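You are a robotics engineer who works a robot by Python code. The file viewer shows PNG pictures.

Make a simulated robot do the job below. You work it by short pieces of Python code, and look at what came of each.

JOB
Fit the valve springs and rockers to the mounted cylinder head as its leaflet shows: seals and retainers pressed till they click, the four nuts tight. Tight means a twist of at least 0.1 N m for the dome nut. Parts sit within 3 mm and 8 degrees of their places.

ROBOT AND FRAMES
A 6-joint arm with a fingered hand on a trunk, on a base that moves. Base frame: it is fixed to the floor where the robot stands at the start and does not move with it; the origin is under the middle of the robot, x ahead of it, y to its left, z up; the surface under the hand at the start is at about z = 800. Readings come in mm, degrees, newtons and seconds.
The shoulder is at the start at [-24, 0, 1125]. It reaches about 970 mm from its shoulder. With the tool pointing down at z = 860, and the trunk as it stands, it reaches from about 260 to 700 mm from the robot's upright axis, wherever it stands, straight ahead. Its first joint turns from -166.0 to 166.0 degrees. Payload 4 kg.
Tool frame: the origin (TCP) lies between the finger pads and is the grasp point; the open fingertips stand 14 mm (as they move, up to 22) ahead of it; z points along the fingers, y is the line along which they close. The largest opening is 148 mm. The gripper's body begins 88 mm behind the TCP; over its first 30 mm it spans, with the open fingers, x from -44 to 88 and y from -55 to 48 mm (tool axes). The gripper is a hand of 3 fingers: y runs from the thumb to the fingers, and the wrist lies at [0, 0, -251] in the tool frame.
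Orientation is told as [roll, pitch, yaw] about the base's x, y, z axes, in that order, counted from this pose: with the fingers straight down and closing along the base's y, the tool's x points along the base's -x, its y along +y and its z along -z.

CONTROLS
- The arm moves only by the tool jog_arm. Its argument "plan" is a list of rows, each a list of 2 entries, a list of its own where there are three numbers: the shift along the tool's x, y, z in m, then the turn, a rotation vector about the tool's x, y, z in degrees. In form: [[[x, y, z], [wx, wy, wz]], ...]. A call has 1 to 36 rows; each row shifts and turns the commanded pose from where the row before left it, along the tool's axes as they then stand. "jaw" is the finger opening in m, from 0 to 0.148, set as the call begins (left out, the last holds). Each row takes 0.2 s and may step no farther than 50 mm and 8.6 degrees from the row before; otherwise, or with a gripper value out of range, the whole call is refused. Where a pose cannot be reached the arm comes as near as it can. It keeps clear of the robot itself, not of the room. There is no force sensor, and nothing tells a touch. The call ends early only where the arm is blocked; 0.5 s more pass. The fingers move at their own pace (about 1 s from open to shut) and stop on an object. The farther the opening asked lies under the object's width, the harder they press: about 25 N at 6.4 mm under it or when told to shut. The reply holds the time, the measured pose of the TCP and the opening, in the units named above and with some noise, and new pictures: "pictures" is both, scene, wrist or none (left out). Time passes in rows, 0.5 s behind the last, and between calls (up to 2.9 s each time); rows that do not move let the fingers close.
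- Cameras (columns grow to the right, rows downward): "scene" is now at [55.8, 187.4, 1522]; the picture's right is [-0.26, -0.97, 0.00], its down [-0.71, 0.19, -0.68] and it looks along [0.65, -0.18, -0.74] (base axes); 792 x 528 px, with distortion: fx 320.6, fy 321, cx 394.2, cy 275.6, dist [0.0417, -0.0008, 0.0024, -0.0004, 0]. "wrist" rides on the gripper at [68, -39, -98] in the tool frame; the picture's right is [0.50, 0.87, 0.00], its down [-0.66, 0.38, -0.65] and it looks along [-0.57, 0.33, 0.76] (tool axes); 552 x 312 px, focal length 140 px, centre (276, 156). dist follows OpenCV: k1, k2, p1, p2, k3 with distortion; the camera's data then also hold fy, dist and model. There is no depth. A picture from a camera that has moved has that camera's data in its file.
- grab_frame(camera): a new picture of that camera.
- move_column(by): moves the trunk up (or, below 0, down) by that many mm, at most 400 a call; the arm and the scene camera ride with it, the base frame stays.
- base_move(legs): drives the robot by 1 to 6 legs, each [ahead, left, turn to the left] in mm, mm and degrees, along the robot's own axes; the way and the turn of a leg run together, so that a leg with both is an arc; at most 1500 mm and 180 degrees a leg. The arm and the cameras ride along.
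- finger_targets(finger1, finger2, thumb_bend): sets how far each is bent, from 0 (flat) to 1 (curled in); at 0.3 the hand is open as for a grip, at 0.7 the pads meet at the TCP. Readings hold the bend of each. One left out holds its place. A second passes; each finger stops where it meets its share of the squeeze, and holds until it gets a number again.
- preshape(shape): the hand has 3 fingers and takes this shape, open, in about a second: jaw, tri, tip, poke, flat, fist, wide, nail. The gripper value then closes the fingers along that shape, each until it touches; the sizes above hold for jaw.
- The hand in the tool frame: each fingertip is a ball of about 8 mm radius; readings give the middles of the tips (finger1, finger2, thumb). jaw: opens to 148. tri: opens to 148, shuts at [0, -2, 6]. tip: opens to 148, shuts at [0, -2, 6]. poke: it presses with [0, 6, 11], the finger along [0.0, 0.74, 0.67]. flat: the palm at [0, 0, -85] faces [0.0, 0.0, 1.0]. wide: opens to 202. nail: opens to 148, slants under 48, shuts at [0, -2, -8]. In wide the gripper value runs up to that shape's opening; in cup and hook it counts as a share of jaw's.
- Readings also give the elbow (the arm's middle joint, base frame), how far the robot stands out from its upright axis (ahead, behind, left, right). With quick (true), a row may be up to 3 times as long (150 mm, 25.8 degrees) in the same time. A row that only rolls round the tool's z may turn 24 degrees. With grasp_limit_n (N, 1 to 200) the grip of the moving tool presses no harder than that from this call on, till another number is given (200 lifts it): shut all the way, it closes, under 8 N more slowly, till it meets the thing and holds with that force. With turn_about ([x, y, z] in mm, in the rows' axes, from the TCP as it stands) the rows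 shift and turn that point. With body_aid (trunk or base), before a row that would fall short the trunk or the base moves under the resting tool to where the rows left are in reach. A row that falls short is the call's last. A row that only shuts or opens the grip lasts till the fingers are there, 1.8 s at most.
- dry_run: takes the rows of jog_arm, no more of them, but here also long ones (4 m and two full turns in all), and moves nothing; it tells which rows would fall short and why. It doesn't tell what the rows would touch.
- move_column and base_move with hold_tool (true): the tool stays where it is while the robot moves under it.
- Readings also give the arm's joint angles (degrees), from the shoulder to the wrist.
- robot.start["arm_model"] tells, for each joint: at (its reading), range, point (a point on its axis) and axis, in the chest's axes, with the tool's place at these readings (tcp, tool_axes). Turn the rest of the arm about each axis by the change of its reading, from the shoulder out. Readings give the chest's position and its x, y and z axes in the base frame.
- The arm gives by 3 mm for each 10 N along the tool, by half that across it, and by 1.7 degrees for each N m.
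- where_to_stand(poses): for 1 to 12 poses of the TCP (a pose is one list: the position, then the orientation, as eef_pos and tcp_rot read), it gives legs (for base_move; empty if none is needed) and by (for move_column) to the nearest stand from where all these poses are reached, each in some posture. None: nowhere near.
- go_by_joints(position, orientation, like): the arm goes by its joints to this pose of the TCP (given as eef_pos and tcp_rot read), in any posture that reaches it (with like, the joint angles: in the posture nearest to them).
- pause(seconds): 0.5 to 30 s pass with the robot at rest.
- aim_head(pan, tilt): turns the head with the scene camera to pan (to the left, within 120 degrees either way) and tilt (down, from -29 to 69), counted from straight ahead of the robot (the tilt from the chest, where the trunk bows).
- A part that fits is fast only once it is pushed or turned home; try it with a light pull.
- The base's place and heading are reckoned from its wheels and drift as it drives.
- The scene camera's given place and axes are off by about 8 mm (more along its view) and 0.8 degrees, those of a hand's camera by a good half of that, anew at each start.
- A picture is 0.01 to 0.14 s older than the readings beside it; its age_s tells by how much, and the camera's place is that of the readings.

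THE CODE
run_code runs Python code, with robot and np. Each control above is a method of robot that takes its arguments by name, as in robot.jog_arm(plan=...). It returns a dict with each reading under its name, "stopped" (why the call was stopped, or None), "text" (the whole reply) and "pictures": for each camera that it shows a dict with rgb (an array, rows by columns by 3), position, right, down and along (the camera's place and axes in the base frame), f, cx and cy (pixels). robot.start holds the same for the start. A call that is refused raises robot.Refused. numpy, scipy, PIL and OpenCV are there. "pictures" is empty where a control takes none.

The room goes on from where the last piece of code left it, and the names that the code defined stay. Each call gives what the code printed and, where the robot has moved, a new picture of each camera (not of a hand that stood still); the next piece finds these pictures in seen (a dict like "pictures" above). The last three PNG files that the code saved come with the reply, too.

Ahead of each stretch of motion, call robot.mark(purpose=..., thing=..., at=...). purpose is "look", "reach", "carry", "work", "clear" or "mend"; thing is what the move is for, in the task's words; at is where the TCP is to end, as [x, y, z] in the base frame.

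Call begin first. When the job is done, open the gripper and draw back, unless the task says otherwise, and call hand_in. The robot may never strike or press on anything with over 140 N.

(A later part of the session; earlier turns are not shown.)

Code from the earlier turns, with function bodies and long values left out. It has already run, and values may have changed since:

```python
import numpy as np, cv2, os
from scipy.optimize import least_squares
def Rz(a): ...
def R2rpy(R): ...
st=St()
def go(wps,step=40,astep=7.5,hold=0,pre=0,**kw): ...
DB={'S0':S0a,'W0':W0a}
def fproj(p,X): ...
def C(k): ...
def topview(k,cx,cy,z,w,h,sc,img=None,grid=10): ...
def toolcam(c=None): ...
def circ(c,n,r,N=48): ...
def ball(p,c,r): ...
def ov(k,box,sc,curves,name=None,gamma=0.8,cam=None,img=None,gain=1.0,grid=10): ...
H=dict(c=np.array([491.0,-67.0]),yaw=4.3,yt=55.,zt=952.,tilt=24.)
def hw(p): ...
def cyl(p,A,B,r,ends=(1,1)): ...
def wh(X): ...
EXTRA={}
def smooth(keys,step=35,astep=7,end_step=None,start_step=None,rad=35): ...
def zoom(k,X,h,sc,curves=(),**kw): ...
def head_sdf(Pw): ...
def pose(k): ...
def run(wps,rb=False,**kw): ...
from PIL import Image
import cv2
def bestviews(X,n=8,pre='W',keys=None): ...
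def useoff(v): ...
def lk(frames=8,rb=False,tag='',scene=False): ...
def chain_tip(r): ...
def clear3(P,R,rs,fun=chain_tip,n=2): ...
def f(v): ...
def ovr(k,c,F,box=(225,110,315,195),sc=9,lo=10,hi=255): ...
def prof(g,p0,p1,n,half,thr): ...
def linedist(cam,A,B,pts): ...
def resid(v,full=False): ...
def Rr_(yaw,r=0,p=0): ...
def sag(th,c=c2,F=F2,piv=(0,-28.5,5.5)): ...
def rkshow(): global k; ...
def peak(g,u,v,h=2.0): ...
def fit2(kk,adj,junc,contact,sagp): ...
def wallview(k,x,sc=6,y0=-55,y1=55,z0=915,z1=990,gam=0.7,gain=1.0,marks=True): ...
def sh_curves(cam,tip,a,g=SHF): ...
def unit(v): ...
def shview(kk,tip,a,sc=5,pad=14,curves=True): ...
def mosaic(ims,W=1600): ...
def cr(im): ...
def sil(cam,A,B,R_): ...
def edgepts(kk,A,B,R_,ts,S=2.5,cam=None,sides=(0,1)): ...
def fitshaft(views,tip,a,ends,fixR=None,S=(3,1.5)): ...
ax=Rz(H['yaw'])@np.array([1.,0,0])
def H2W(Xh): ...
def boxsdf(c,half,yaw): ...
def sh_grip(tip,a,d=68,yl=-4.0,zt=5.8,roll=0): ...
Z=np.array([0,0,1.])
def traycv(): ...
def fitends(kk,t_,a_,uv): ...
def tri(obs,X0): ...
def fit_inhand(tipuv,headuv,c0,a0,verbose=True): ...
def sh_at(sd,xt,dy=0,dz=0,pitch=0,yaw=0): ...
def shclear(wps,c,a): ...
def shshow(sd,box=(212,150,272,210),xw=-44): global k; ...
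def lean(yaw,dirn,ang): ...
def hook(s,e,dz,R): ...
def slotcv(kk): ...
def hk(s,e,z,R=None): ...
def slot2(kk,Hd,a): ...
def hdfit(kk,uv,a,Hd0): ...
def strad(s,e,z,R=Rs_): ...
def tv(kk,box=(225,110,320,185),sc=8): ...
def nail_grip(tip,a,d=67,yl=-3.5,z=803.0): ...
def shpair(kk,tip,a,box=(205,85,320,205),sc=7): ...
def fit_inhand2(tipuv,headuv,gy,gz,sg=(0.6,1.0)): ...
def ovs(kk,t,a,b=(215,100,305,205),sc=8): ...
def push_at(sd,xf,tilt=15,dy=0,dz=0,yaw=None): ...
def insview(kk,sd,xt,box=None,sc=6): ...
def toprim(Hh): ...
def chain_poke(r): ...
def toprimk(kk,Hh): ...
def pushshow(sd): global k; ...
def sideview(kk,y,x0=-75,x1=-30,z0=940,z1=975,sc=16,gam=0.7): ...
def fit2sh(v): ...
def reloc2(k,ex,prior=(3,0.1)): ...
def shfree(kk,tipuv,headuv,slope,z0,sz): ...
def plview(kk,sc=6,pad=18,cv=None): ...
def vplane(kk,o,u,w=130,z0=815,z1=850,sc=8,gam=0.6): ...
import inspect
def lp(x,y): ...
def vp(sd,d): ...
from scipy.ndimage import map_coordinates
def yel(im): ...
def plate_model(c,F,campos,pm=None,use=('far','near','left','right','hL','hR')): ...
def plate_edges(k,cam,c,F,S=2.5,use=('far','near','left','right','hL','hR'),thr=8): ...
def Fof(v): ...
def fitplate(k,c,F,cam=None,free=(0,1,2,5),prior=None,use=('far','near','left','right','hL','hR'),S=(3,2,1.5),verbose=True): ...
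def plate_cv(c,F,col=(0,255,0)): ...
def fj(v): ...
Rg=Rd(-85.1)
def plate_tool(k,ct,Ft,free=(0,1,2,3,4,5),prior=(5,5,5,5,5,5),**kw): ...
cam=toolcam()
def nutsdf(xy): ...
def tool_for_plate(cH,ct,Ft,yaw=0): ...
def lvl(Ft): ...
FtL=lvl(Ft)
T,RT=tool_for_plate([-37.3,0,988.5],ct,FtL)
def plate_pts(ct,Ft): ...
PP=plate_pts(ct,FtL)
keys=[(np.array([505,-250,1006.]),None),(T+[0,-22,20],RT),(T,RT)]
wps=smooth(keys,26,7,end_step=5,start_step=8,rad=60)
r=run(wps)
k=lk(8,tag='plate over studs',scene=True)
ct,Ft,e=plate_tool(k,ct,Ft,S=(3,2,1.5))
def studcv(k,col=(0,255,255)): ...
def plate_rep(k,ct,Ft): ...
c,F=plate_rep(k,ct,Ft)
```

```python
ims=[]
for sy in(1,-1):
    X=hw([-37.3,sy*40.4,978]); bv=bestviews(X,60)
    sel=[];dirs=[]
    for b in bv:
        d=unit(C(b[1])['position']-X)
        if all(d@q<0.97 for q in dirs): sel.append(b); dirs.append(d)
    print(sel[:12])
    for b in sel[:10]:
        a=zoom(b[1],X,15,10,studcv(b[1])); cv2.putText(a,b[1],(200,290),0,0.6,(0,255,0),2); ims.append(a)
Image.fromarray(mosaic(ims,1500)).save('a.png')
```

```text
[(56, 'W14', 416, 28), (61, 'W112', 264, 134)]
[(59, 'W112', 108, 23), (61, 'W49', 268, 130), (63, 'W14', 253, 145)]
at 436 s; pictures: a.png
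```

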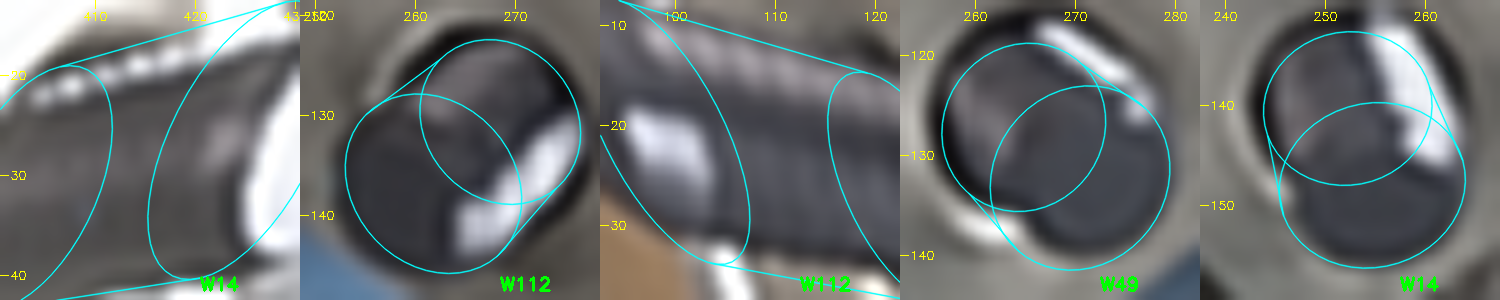

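```python
ims=[]
for sy in(1,-1):
    X=hw([-37.3,sy*40.4,978]); bv=bestviews(X,400)
    sel=[];dirs=[]
    for b in bv:
        d=unit(C(b[1])['position']-X)
        if all(d@q<0.95 for q in dirs) and b[0]<150: sel.append(b); dirs.append(d)
    print(sel[:12])
    for b in sel[:10]:
        a=zoom(b[1],X,19,8,studcv(b[1])); cv2.putText(a,b[1],(200,290),0,0.6,(0,255,0),2); ims.append(a)
Image.fromarray(mosaic(ims,1550)).save('a.png')
```

```text
[(56, 'W14', 416, 28), (61, 'W112', 264, 134), (98, 'W200', 369, 118), (104, 'W16', 217, 47), (111, 'W175', 214, 144), (115, 'W216', 307, 154), (115, 'W6', 327, 109), (140, 'W203', 430, 146), (144, 'W212', 251, 203)]
[(59, 'W112', 108, 23), (61, 'W49', 268, 130), (103, 'W158', 223, 120), (118, 'W212', 163, 177), (120, 'W26', 224, 118), (120, 'W6', 231, 118), (135, 'W202', 284, 179)]
at 436 s; pictures: a.png
```

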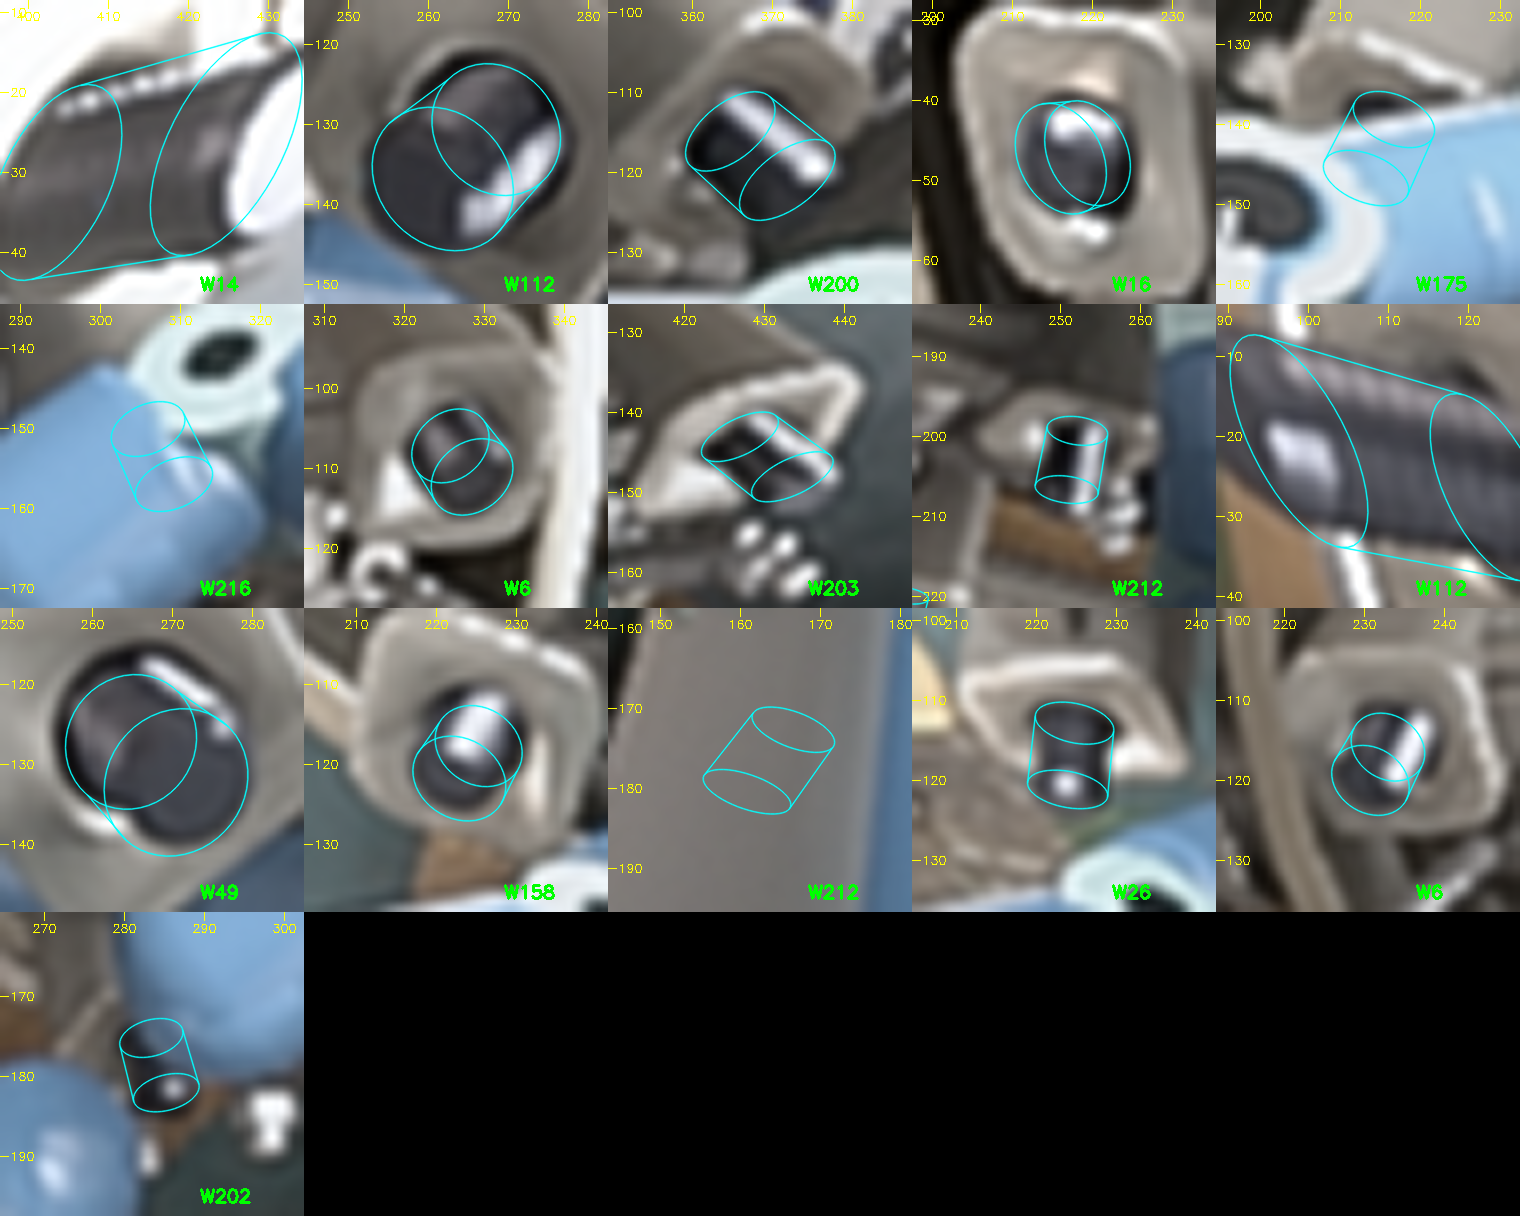

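```python
ctP=np.array([-1.16,-4.5,2.8]); FtP=lvl(np.array([[-0.007,1,0],[1,0.007,0],[0,0,-1]]))
useoff([3.48,-1.6,3.4])
T,RT=tool_for_plate([-37.3,0,985.0],ctP,FtP,yaw=-0.15); print(T,R2rpy(RT),st.P)
r=run([(T+[0,0,2.5],RT,50),(T,RT,50)])
k=lk(8,tag='plate near studs'); P,R=pose(k)
ct,Ft,e=plate_tool(k,ct,Ft,S=(3,2,1.5),use=('far','near','left','right')); print(ct,Ft)
c,F=plate_rep(k,ctP,FtP)
Image.fromarray(mosaic([ov(k,(260,70,320,130),12,plate_cv(c,F)+studcv(k),grid=10),ov(k,(220,140,280,200),12,plate_cv(c,F)+studcv(k),grid=10),ov(k,(260,70,320,130),12,[],grid=10),ov(k,(220,140,280,200),12,[],grid=10)])).save('a.png')
```

```text
[458.99 -70.26 987.8 ] [  0.     0.   -84.92] [460.65 -70.05 993.21]
t 437.0 pos [458.9, -72.6, 987.8] rot [0.2, -0.3, -84.8] w 34.3 stop None | err [-0.09 -2.34  0.  ] aerr [-0.28 -0.23  0.13] | q [8.7, 19.7, 0.0, 104.7, 1.4, 47.8, -14.8]
  tips [[23.2, 10.7, 5.9], [-23.3, 10.9, 4.5], [-0.1, -33.1, 5.4]] [0.61, 0.61, 0.57]
  loc W235 [-0.47  0.2  -0.12  0.16  0.07  0.09] n {'rim': 3, 'table': 56, 'leaf': 30} med 0.19 sd [0.23 0.21 0.19]
  true [458.04 -70.45 987.95] true-cmd [-0.94 -0.19  0.15] [-0.06 -0.1   0.22]
  raw offset [ 2.54 -1.79  3.55] plate near studs
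W235 d [-0.91 -0.1   0.26  0.86 -0.23  0.54] n 32 {'far': (12, 0.03), 'near': (9, -0.08), 'left': (4, 0.01), 'right': (7, -0.02)} mad 0.2 sd [0.23 0.14 0.43 0.41 1.28 0.15]
[-1.99 -4.76  2.62] [[ 0.01  1.   -0.03]
 [ 1.   -0.01 -0.03]
 [-0.03 -0.03 -1.  ]]
  hole 1 [-38.3   40.27 985.09]
  hole -1 [-38.19 -40.53 985.19]
at 437 s; pictures: scene, wrist, a.png
```

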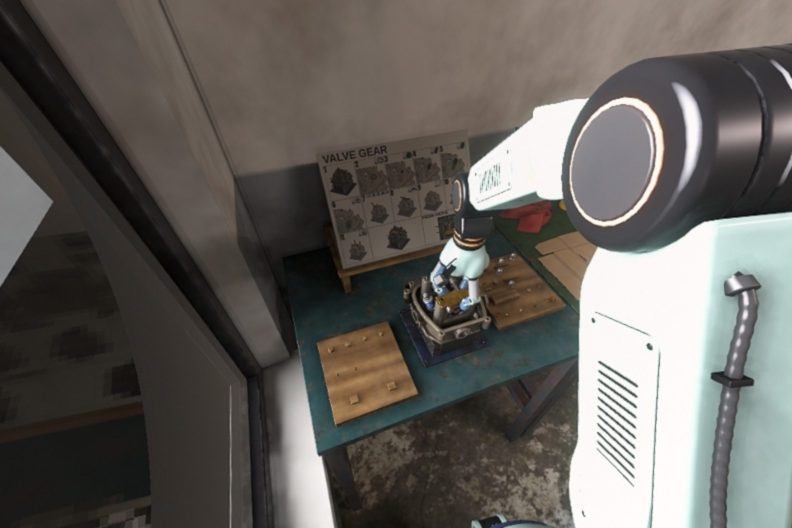

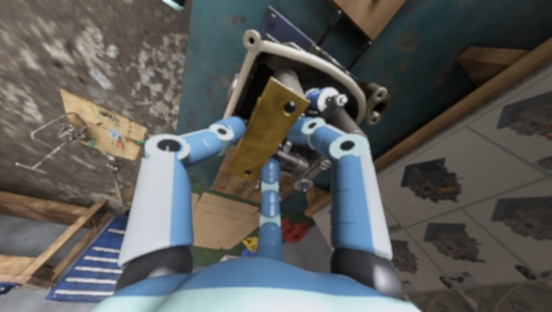

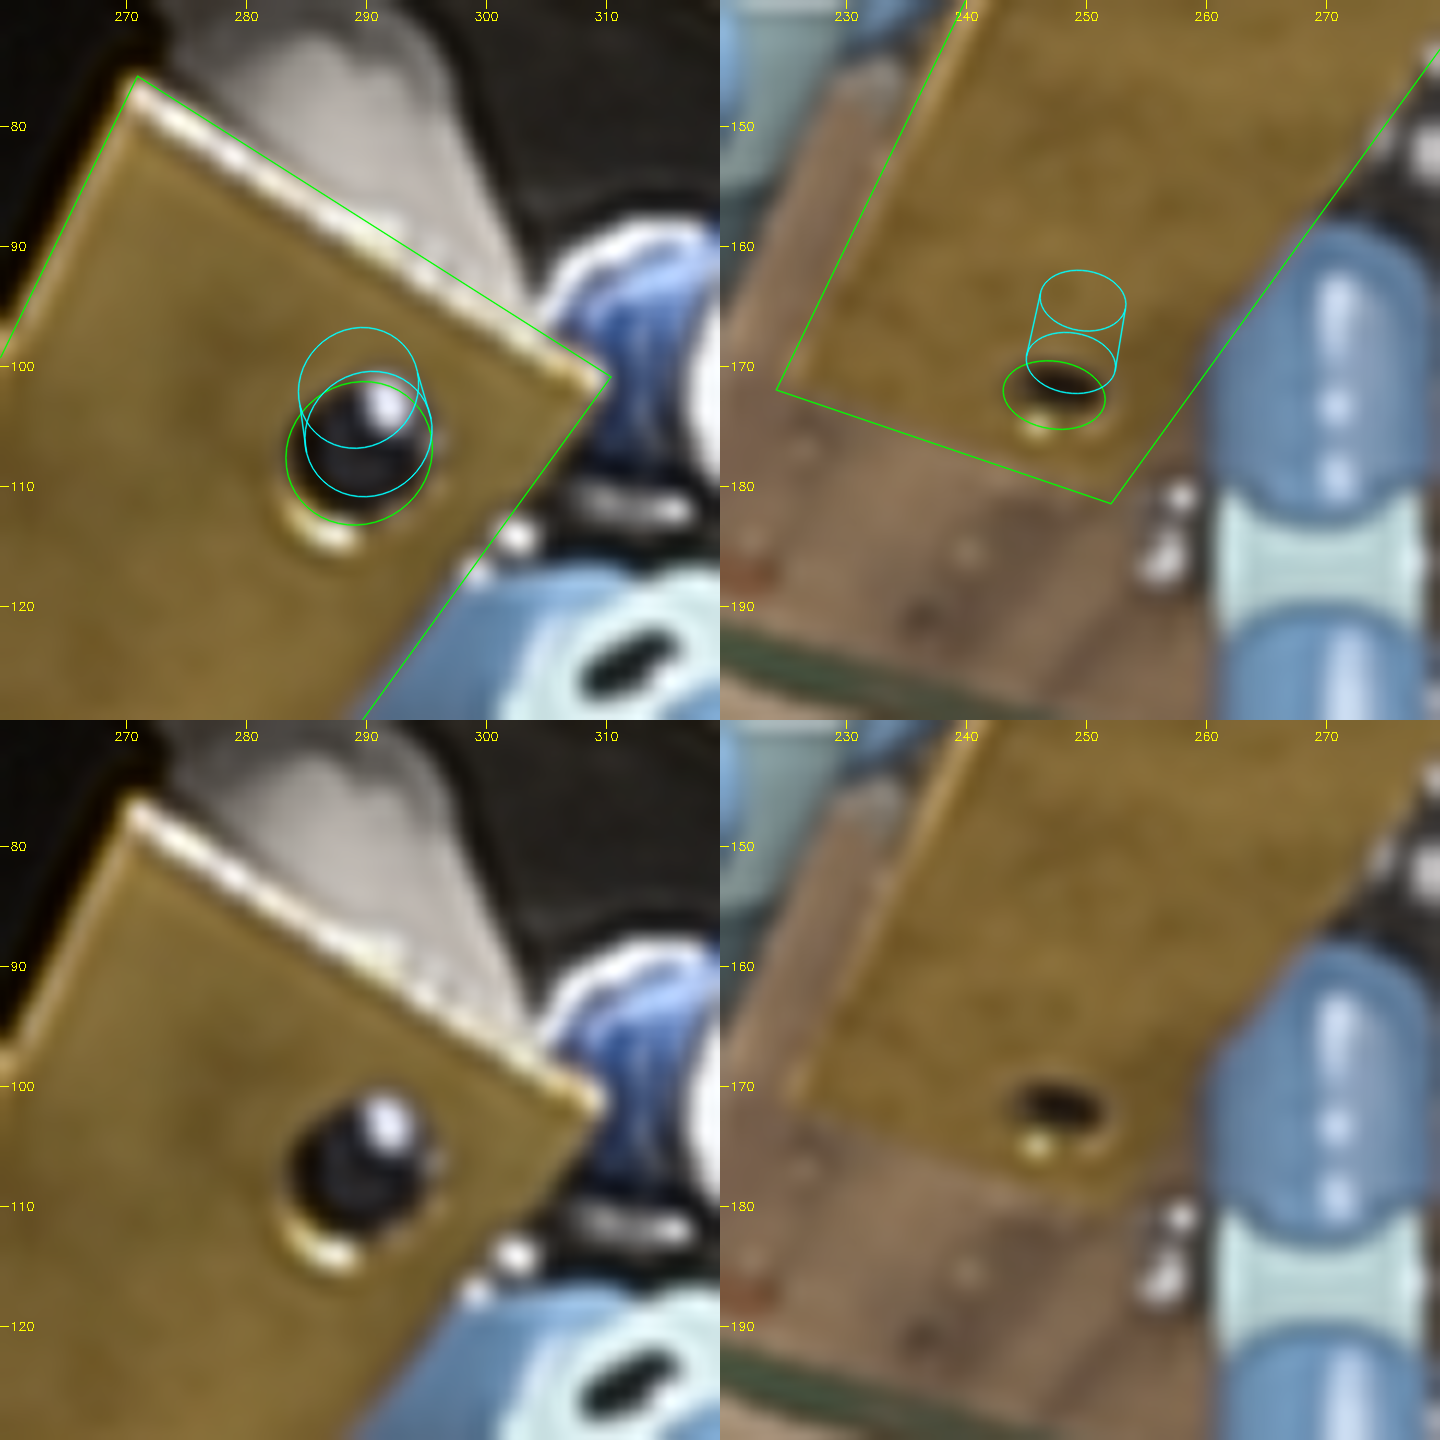

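```python
P0=st.P.copy()
r=run([(P0+0.6*ax+[0,0,-0.8],RT,50),(P0+0.6*ax+[0,0,-2.6],RT,50),(P0+0.6*ax+[0,0,-4.5],RT,50)])
k=lk(8,tag='plate on studs'); P,R=pose(k)
ct,Ft,e=plate_tool(k,ctP,FtP,S=(3,2,1.5),use=('far','near','left','right')); print(ct,Ft)
c,F=plate_rep(k,ctP,FtP)
Image.fromarray(mosaic([ov(k,(260,70,320,130),12,plate_cv(c,F)+studcv(k),grid=10),ov(k,(220,140,280,200),12,plate_cv(c,F)+studcv(k),grid=10),ov(k,(260,70,320,130),12,[],grid=10),ov(k,(220,140,280,200),12,[],grid=10)])).save('a.png')
```

```text
t 437.9 pos [459.7, -72.0, 982.5] rot [0.2, -0.3, -84.8] w 34.2 stop None | err [ 0.12 -1.79 -0.8 ] aerr [-0.28 -0.23  0.13] | q [8.7, 20.3, 0.0, 104.8, 1.4, 47.1, -14.8]
  tips [[23.2, 10.7, 5.9], [-23.3, 10.9, 4.5], [-0.1, -33.1, 5.4]] [0.61, 0.61, 0.57]
  loc W236 [ 0.1   0.16 -0.07  0.09  0.13  0.02] n {'rim': 3, 'table': 52, 'leaf': 28} med 0.19 sd [0.22 0.2  0.19]
  true [458.84 -70.76 982.26] true-cmd [-0.75 -0.55 -1.04] [-0.09 -0.13  0.19]
  raw offset [ 2.73 -2.15  2.36] plate on studs
W236 d [-1.45 -0.37 -0.56  2.57 -1.87  0.88] n 34 {'far': (12, 0.02), 'near': (9, -0.05), 'left': (6, 0.02), 'right': (7, 0.05)} mad 0.29 sd [0.28 0.21 0.62 0.51 1.23 0.22]
[-2.61 -4.87  2.24] [[ 0.01  1.   -0.04]
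 [ 1.   -0.01 -0.03]
 [-0.03 -0.04 -1.  ]]
  hole 1 [-37.51  39.89 979.38]
  hole -1 [-37.45 -40.91 979.52]
at 438 s; pictures: scene, wrist, a.png
```

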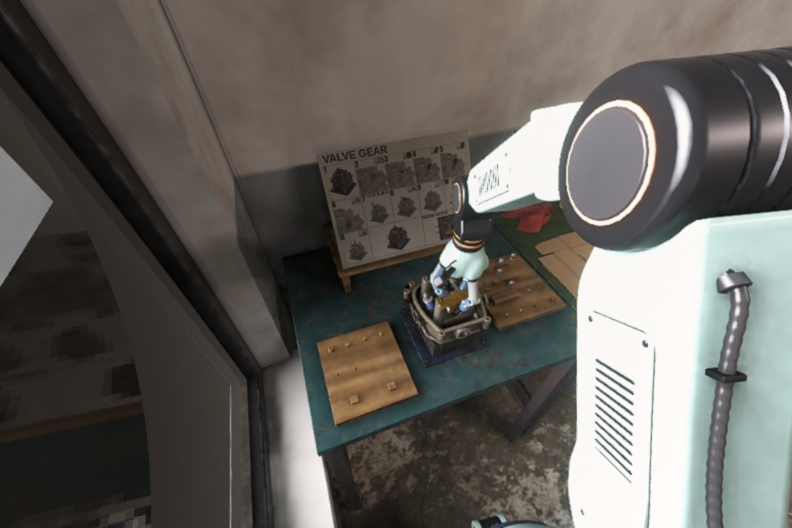

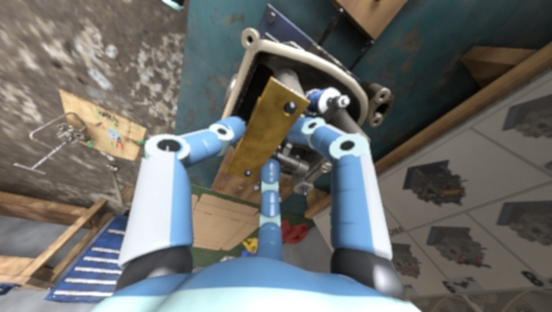

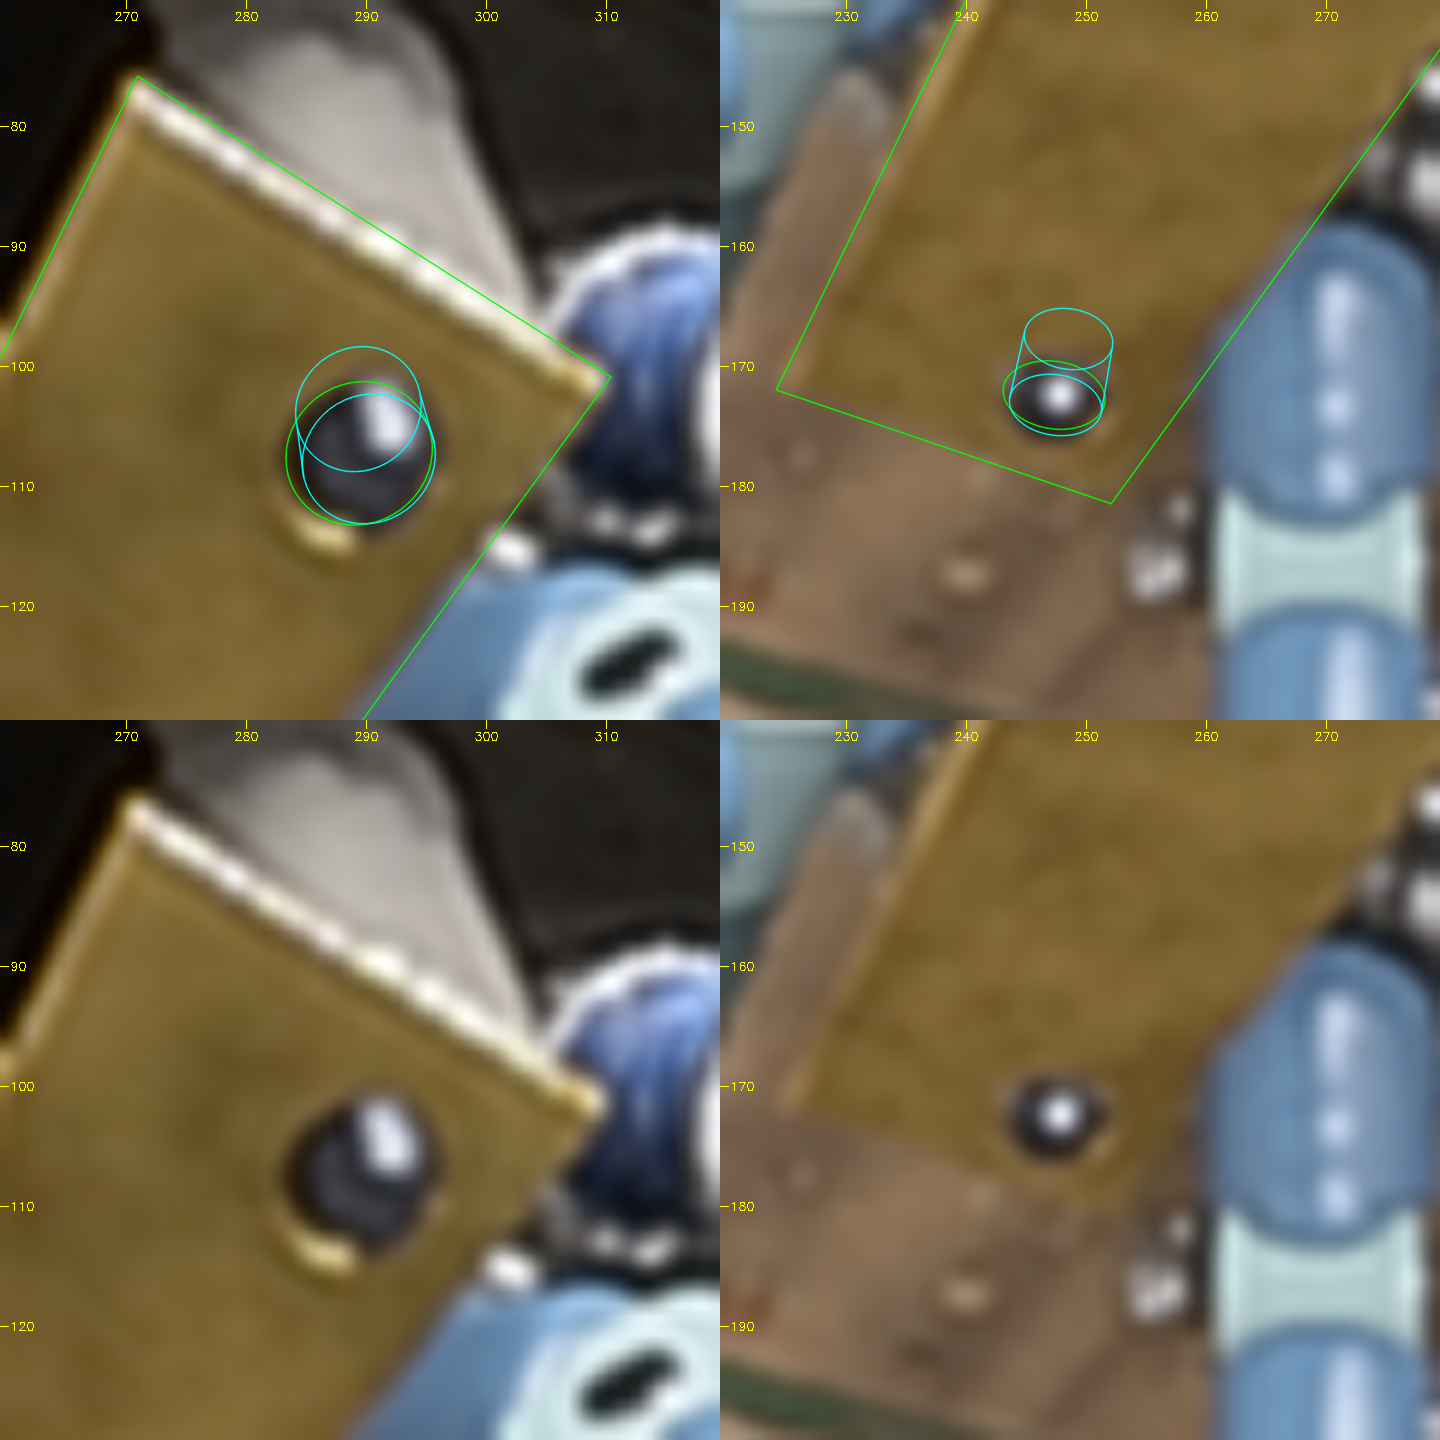

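```python
P0=st.P.copy()
r=run([(P0+[0,0.3,-1.8],RT,50),(P0+[0,0.4,-3.4],RT,50)])
k=lk(4,tag='plate down'); c,F=plate_rep(k,ctP,FtP)
a=ov(k,(200,60,350,200),5,plate_cv(c,F),grid=10)
robot.mark(purpose='clear',thing='yellow plate',at=list(st.P+[0,0,30]))
r=go([(st.P+[0,0,4],RT,50),(st.P+[0,0,14],RT,50),(st.P+[0,0,30],RT,50)],50,8.5,pre=1,jaw=0.058,grasp_limit_n=200); print(r['fingertips'])
k=lk(8,tag='plate released',scene=True)
cF=hw([-37.3,0,975]); FF=Rz(H['yaw'])
c,F,e=fitplate(k,cF,FF,free=(0,1,2,3,4,5),prior=(3,3,3,3,3,3),use=('far','near','left','right')); print(wh(c[None]))
Image.fromarray(mosaic([a,ov(k,(200,50,350,190),5,plate_cv(cF,FF)+studcv(k),grid=10),zoom('S'+k[1:],hw([-45,0,960]),40,9,[])])).save('a.png')
```

```text
t 438.8 pos [459.4, -72.0, 978.6] rot [0.3, -0.1, -84.9] w 34.4 stop None | err [-0.18 -2.19 -1.3 ] aerr [-0.07 -0.31  0.03] | q [8.8, 20.4, 0.0, 105.1, 1.6, 46.7, -15.0]
  tips [[23.1, 12.1, 5.7], [-22.7, 13.0, 6.3], [-0.3, -32.1, 7.1]] [0.61, 0.6, 0.58]
  loc W237 [-0.02  0.55 -0.36  0.11  0.09  0.08] n {'rim': 3, 'table': 54, 'leaf': 28} med 0.19 sd [0.22 0.2  0.19]
  true [457.23 -70.74 979.9 ] true-cmd [-2.35 -0.93  0.  ] [-0.01 -0.16  0.2 ]
  raw offset [ 1.13 -2.53  3.4 ] plate down
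  hole 1 [-39.11  40.05 977.07]
  hole -1 [-39.04 -40.75 977.11]
t 440.3 pos [457.2, -72.3, 1008.1] rot [0.2, -0.2, -84.9] w 58.3 stop None | err [-2.38 -2.49 -1.8 ] aerr [-0.18 -0.22  0.03] | q [8.8, 17.9, 0.0, 103.8, 1.3, 50.6, -14.8]
[[31.7, 18.8, 5.8], [-31.8, 18.9, 6.0], [0.3, -37.6, 5.6]]
  loc W238 [-0.28 -1.07  0.37  0.07  0.06  0.09] n {'rim': 3, 'table': 63, 'leaf': 34} med 0.2 sd [0.24 0.2  0.2 ]
  true [ 456.86  -70.68 1007.98] true-cmd [-2.73 -0.86 -1.92] [-0.08 -0.13  0.19]
  raw offset [ 0.75 -2.46  1.48] plate released
W238 d [ 0.49 -0.22  0.09  0.29 -1.75 -0.18] n 42 {'far': (23, -0.06), 'near': (13, -0.0), 'left': (2, -0.02), 'right': (4, -0.01)} mad 0.17 sd [0.13 0.21 0.53 0.72 2.03 0.17]
[[-36.83  -0.26 975.09]]
at 440 s; pictures: scene, wrist, a.png
```

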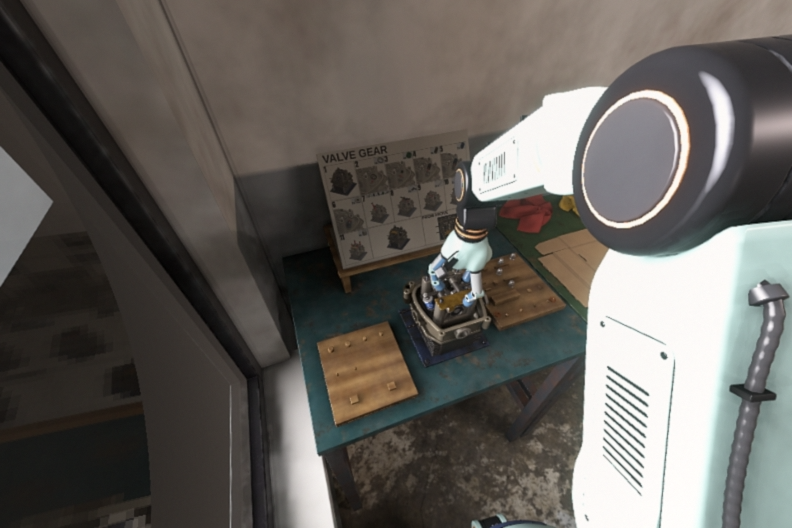

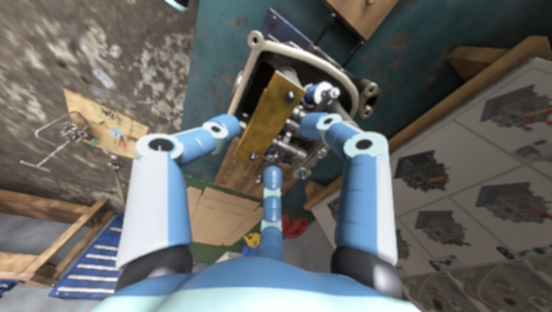

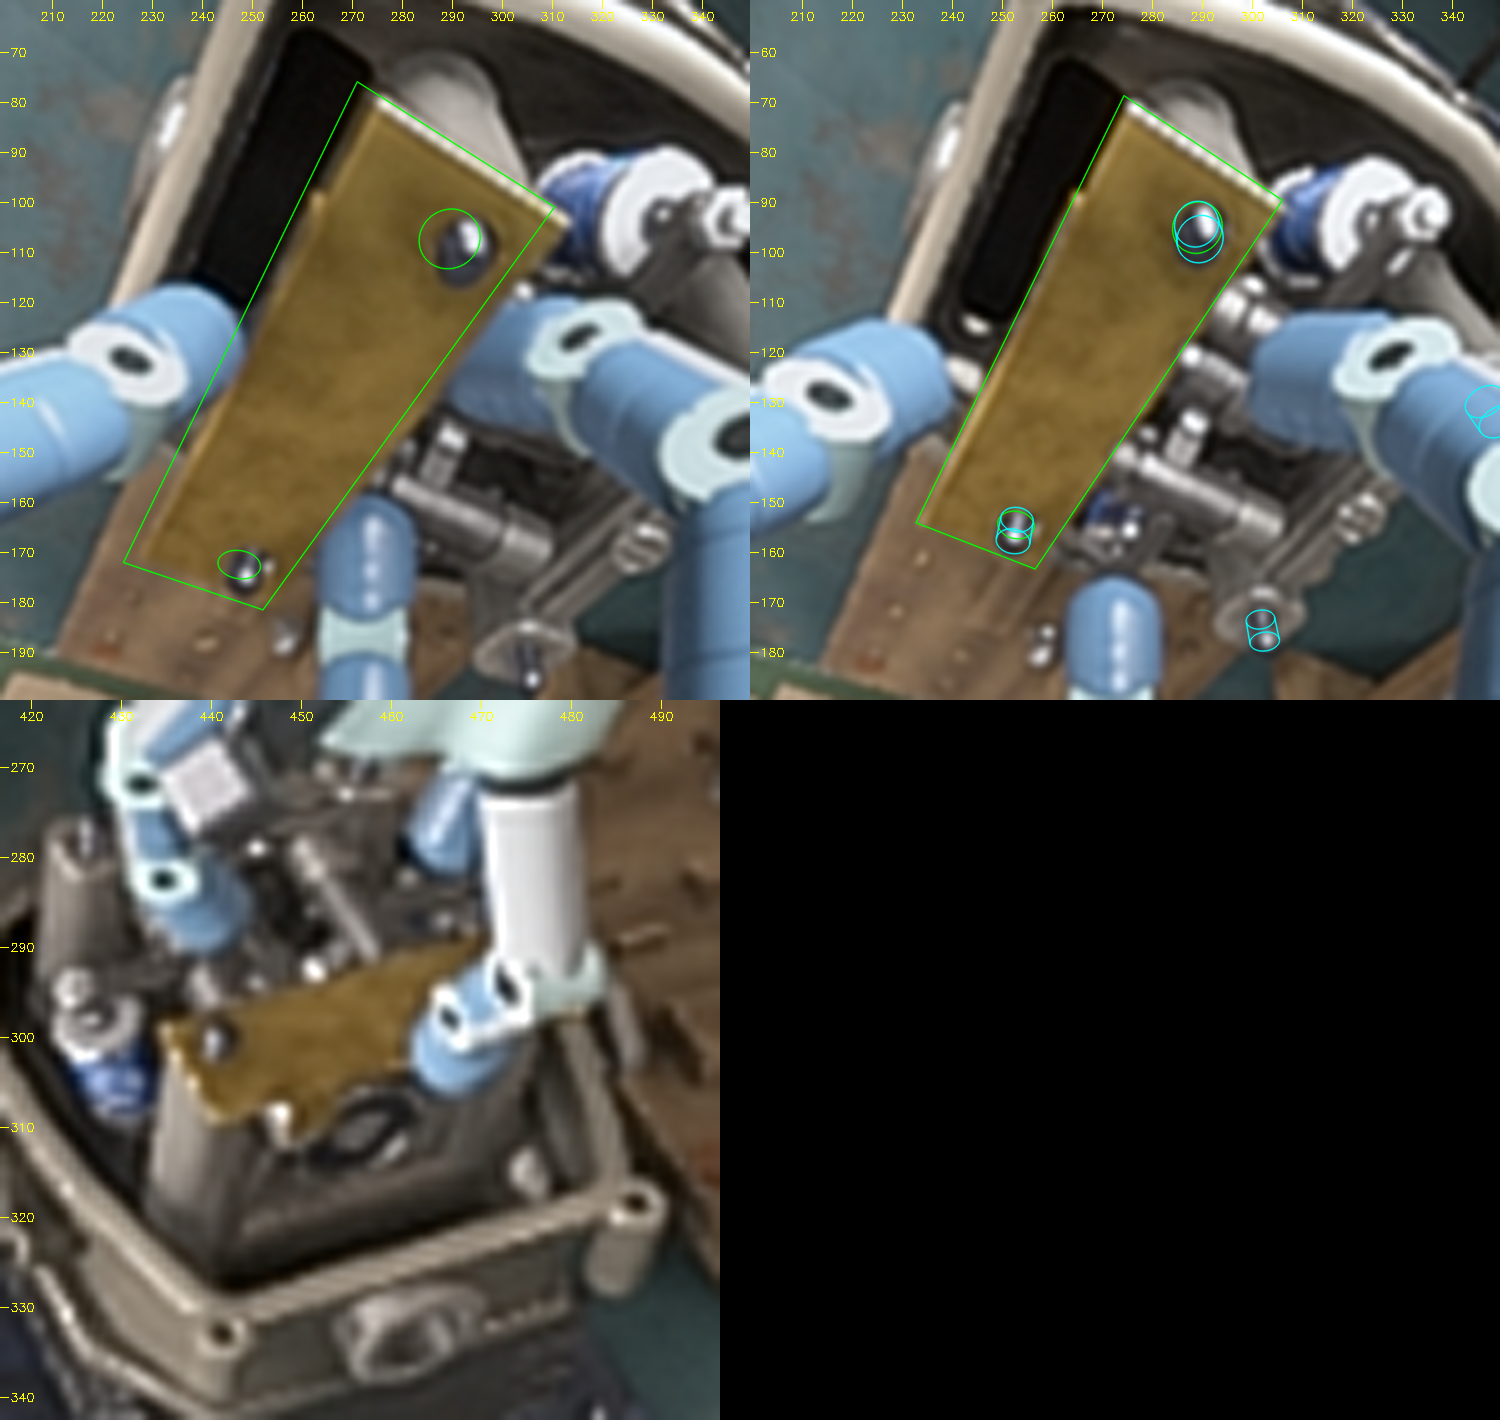

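```python
EXTRA['plateH']=boxsdf(hw([-42.9,0,974]),np.array([16,52,1.2]),H['yaw'])
WM=dict(ro=8.6,ri=4.4,t=1.8)
def washer_model(c,n,campos,wm=None,N=24):
    wm=wm or WM; n=unit(n); a=unit(np.cross(n,[0.3,0.5,0.81])); b=np.cross(n,a); d=campos-c; d=d-n*(d@n); D=np.linalg.norm(d); d/=D; pts=[];out=[];lab=[]
    for th in np.arange(N)*2*np.pi/N:
        e=a*np.cos(th)+b*np.sin(th); pts.append(c+wm['ro']*e-(wm['t']*n if e@d*D>wm['ro'] else 0)); out.append(-e); lab.append('o')
        pts.append(c+wm['ri']*e-(0 if e@d*D>wm['ri'] else wm['t']*n)); out.append(e); lab.append('i')
    return np.array(pts),np.array(out),lab
def washer_edges(k,cam,c,n,S=2.5,thr=6,use='oi'):
    im=DB[k]['f32']; f=im[...,0]-im[...,1]; blue=im[...,2]-im[...,0]; pts,inw,lab=washer_model(c,n,cam['position']); uv=fproj(cam,pts)
    tn=fproj(cam,pts+0.1*np.cross(unit(n),inw))-uv; tn/=np.linalg.norm(tn,axis=1)[:,None]; nn=np.c_[-tn[:,1],tn[:,0]]; nn*=np.sign((nn*(fproj(cam,pts+0.1*inw)-uv)).sum(1))[:,None]
    s=np.linspace(-S-1,S+1,int((2*S+2)*10)+1); out=[]
    for i in range(len(pts)):
        if lab[i] not in use: continue
        p=uv[i]+s[:,None]*nn[i]; pr=map_coordinates(f,[p[:,1],p[:,0]],order=3,mode='nearest')
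        if map_coordinates(blue,[p[:,1],p[:,0]],order=1,mode='nearest').max()>25: continue
        g=pr[20:]-pr[:-20]; j=g.argmax()
        if 0<j<len(g)-1 and g[j]>thr: out.append((i,uv[i]+s[10:-10][j]*nn[i],nn[i]))
    return out
def fitwasher(ks,c,n=Z,free=(0,1),cams=None,S=(3,2,1.5),shape=(),use='oi',verbose=True):
    c=np.array(c,float); n=unit(np.array(n,float)); cams=cams or {k:C(k) for k in ks}; x=np.zeros(5); free=list(free); sv=np.array([WM[q] for q in shape],float)
    for S_ in S:
        E={k:washer_edges(k,cams[k],c+x[:3],n+np.r_[x[3:],0],S_,use=use) for k in ks}
        def f(u):
            w=x.copy(); w[free]=u[:len(free)]; wm=dict(WM,**dict(zip(shape,u[len(free):]))); o=[]
            for k in ks:
                if not E[k]: continue
                pts=washer_model(c+w[:3],n+np.r_[w[3:],0],cams[k]['position'],wm)[0]; o.append(((fproj(cams[k],pts[[e[0] for e in E[k]]])-np.array([e[1] for e in E[k]]))*np.array([e[2] for e in E[k]])).sum(1))
            return np.concatenate(o)
        o=least_squares(f,np.r_[x[free],sv],loss='soft_l1',f_scale=0.3); x[free]=o.x[:len(free)]; sv=o.x[len(free):]
    if verbose: print(ks,(c+x[:3]).round(2),'n',unit(n+np.r_[x[3:],0]),dict(zip(shape,sv.round(2))),'N',len(o.fun),'mad',np.median(abs(o.fun)).round(2))
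    return c+x[:3],unit(n+np.r_[x[3:],0])
def washer_cv(c,n=Z,col=(0,255,255)): return [(circ(c,n,WM['ro']),col),(circ(c,n,WM['ri']),col)]
w1=np.array([480.2,-221.5,823.0])
for kk in ['W217','W218','W219','W224','W227','W230','W233','W145']: fitwasher([kk],w1)
fitwasher(['W217','W218','W219','W224','W227','W233','W145'],w1,free=(0,1,2),shape=('ro','ri'))
w2=np.array([481,-393,823.0])
print(bestviews(w2,10),bestviews(w1,10))
for kk in ['W217','W218','W219','W233','W204','W205','W207']:
    try: fitwasher([kk],w2)
    except Exception as ex: print(kk,ex)
```

```text
['W217'] [ 479.46 -222.93  823.  ] n [0. 0. 1.] {} N 48 mad 0.29
['W218'] [ 479.46 -223.17  823.  ] n [0. 0. 1.] {} N 46 mad 0.21
['W219'] [ 479.43 -222.52  823.  ] n [0. 0. 1.] {} N 47 mad 0.37
['W224'] [ 478.65 -222.69  823.  ] n [0. 0. 1.] {} N 47 mad 0.29
['W227'] [ 478.86 -222.38  823.  ] n [0. 0. 1.] {} N 46 mad 0.29
['W230'] [ 478.66 -222.4   823.  ] n [0. 0. 1.] {} N 47 mad 0.38
['W233'] [ 478.53 -222.88  823.  ] n [0. 0. 1.] {} N 48 mad 0.2
['W145'] [ 479.99 -221.32  823.  ] n [0. 0. 1.] {} N 48 mad 0.39
['W217', 'W218', 'W219', 'W224', 'W227', 'W233', 'W145'] [ 478.88 -223.02  820.74] n [0. 0. 1.] {'ro': np.float64(8.55), 'ri': np.float64(4.47)} N 313 mad 0.43
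[(85, 'W205', 316, 78), (86, 'W206', 319, 77), (102, 'W204', 303, 73), (109, 'W167', 530, 129), (110, 'W168', 527, 131), (112, 'W166', 523, 132), (114, 'W207', 296, 68), (123, 'W169', 500, 120), (125, 'W162', 494, 108), (126, 'W163', 494, 109)] [(90, 'W180', 329, 50), (91, 'W179', 327, 50), (92, 'W178', 326, 50), (95, 'W219', 242, 68), (95, 'W220', 241, 67), (99, 'W224', 249, 62), (99, 'W225', 247, 62), (99, 'W228', 244, 63), (100, 'W226', 247, 62), (100, 'W229', 245, 64)]
['W217'] [ 484.52 -394.5   823.  ] n [0. 0. 1.] {} N 37 mad 0.29
['W218'] [ 484.08 -397.16  823.  ] n [0. 0. 1.] {} N 38 mad 0.29
['W219'] [ 484.36 -395.15  823.  ] n [0. 0. 1.] {} N 34 mad 0.39
['W233'] [ 483.22 -395.43  823.  ] n [0. 0. 1.] {} N 37 mad 0.3
['W204'] [ 483.57 -394.28  823.  ] n [0. 0. 1.] {} N 48 mad 0.36
['W205'] [ 483.54 -394.05  823.  ] n [0. 0. 1.] {} N 42 mad 0.43
['W207'] [ 485.44 -395.21  823.  ] n [0. 0. 1.] {} N 48 mad 0.21
at 440 s; pictures: none, as the robot has not moved
```

```python
w1=np.array([479.0,-222.6,823.0]); w2=np.array([484.0,-394.5,823.0])
ims=[topview('W219',485,-232,823,90,80,6),topview('W180',485,-232,823,90,80,6),topview('W205',485,-385,823,90,80,6),topview('W207',485,-385,823,90,80,6)]
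Image.fromarray(mosaic(ims,1100)).save('a.png')
Image.fromarray(mosaic([zoom('W205',w2,35,10,washer_cv(w2)),zoom('W219',w1,35,10,washer_cv(w1)),zoom('W167',w2,30,10,washer_cv(w2))])).save('b.png')
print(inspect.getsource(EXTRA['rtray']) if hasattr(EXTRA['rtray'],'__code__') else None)
```

```text
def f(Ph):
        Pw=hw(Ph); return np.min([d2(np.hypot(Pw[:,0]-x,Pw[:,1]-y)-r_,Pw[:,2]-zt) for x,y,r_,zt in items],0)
at 440 s; pictures: a.png, b.png
```

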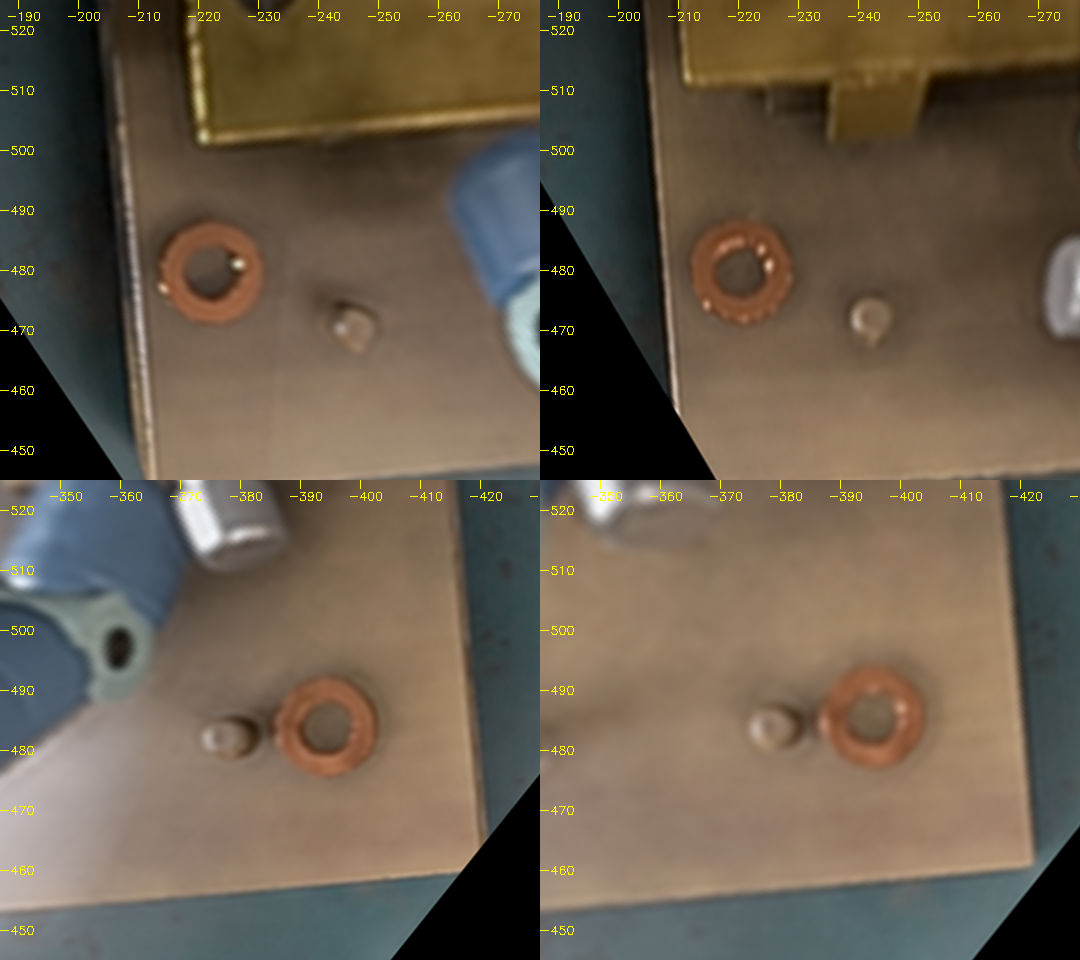

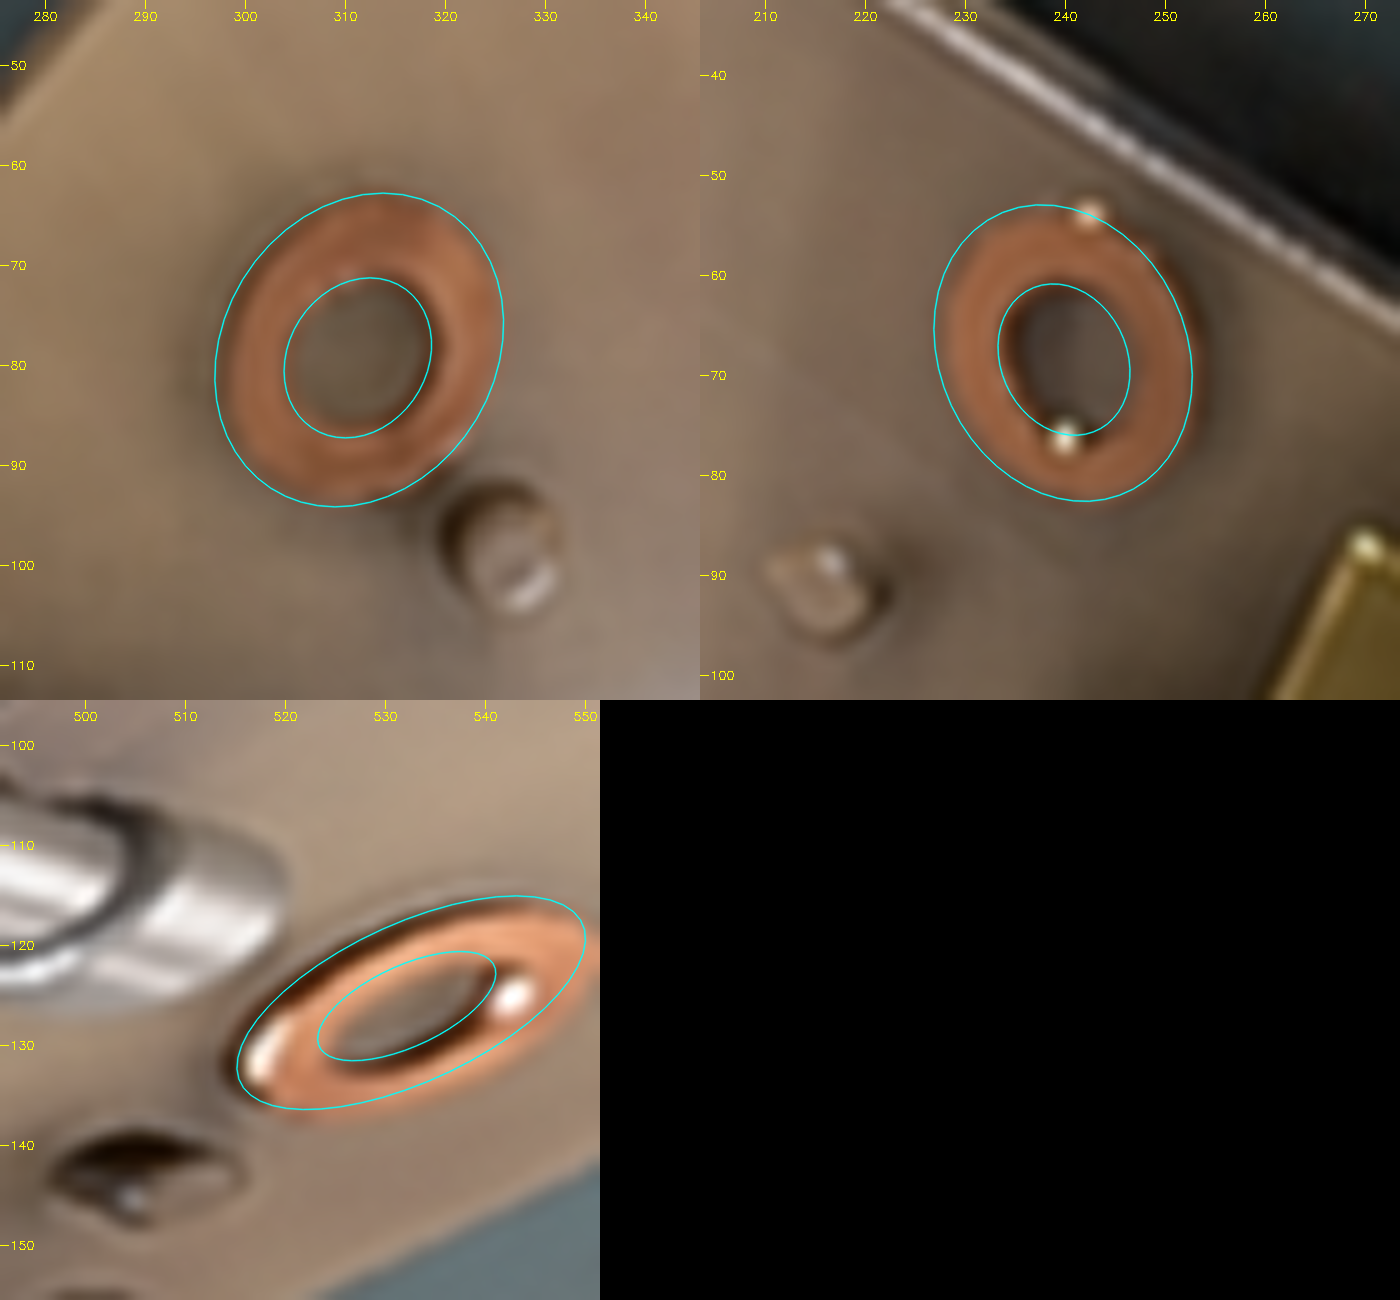

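```python
X=hw([0,-108,895]); print(bestviews(X,12))
ims=[sideview(kk,-108,-45,45,860,925,8) for kk in ['W217','W233','W188','W145']]
Image.fromarray(mosaic(ims,1500)).save('a.png')
```

```text
[(97, 'W187', 434, 263), (97, 'W217', 331, 28), (98, 'W186', 383, 229), (118, 'W188', 195, 284), (127, 'W184', 335, 217), (132, 'W183', 329, 202), (137, 'W191', 203, 262), (140, 'W185', 346, 213), (145, 'W87', 162, 51), (145, 'W99', 160, 49), (146, 'W88', 164, 51), (146, 'W89', 164, 51)]
at 440 s; pictures: a.png
```

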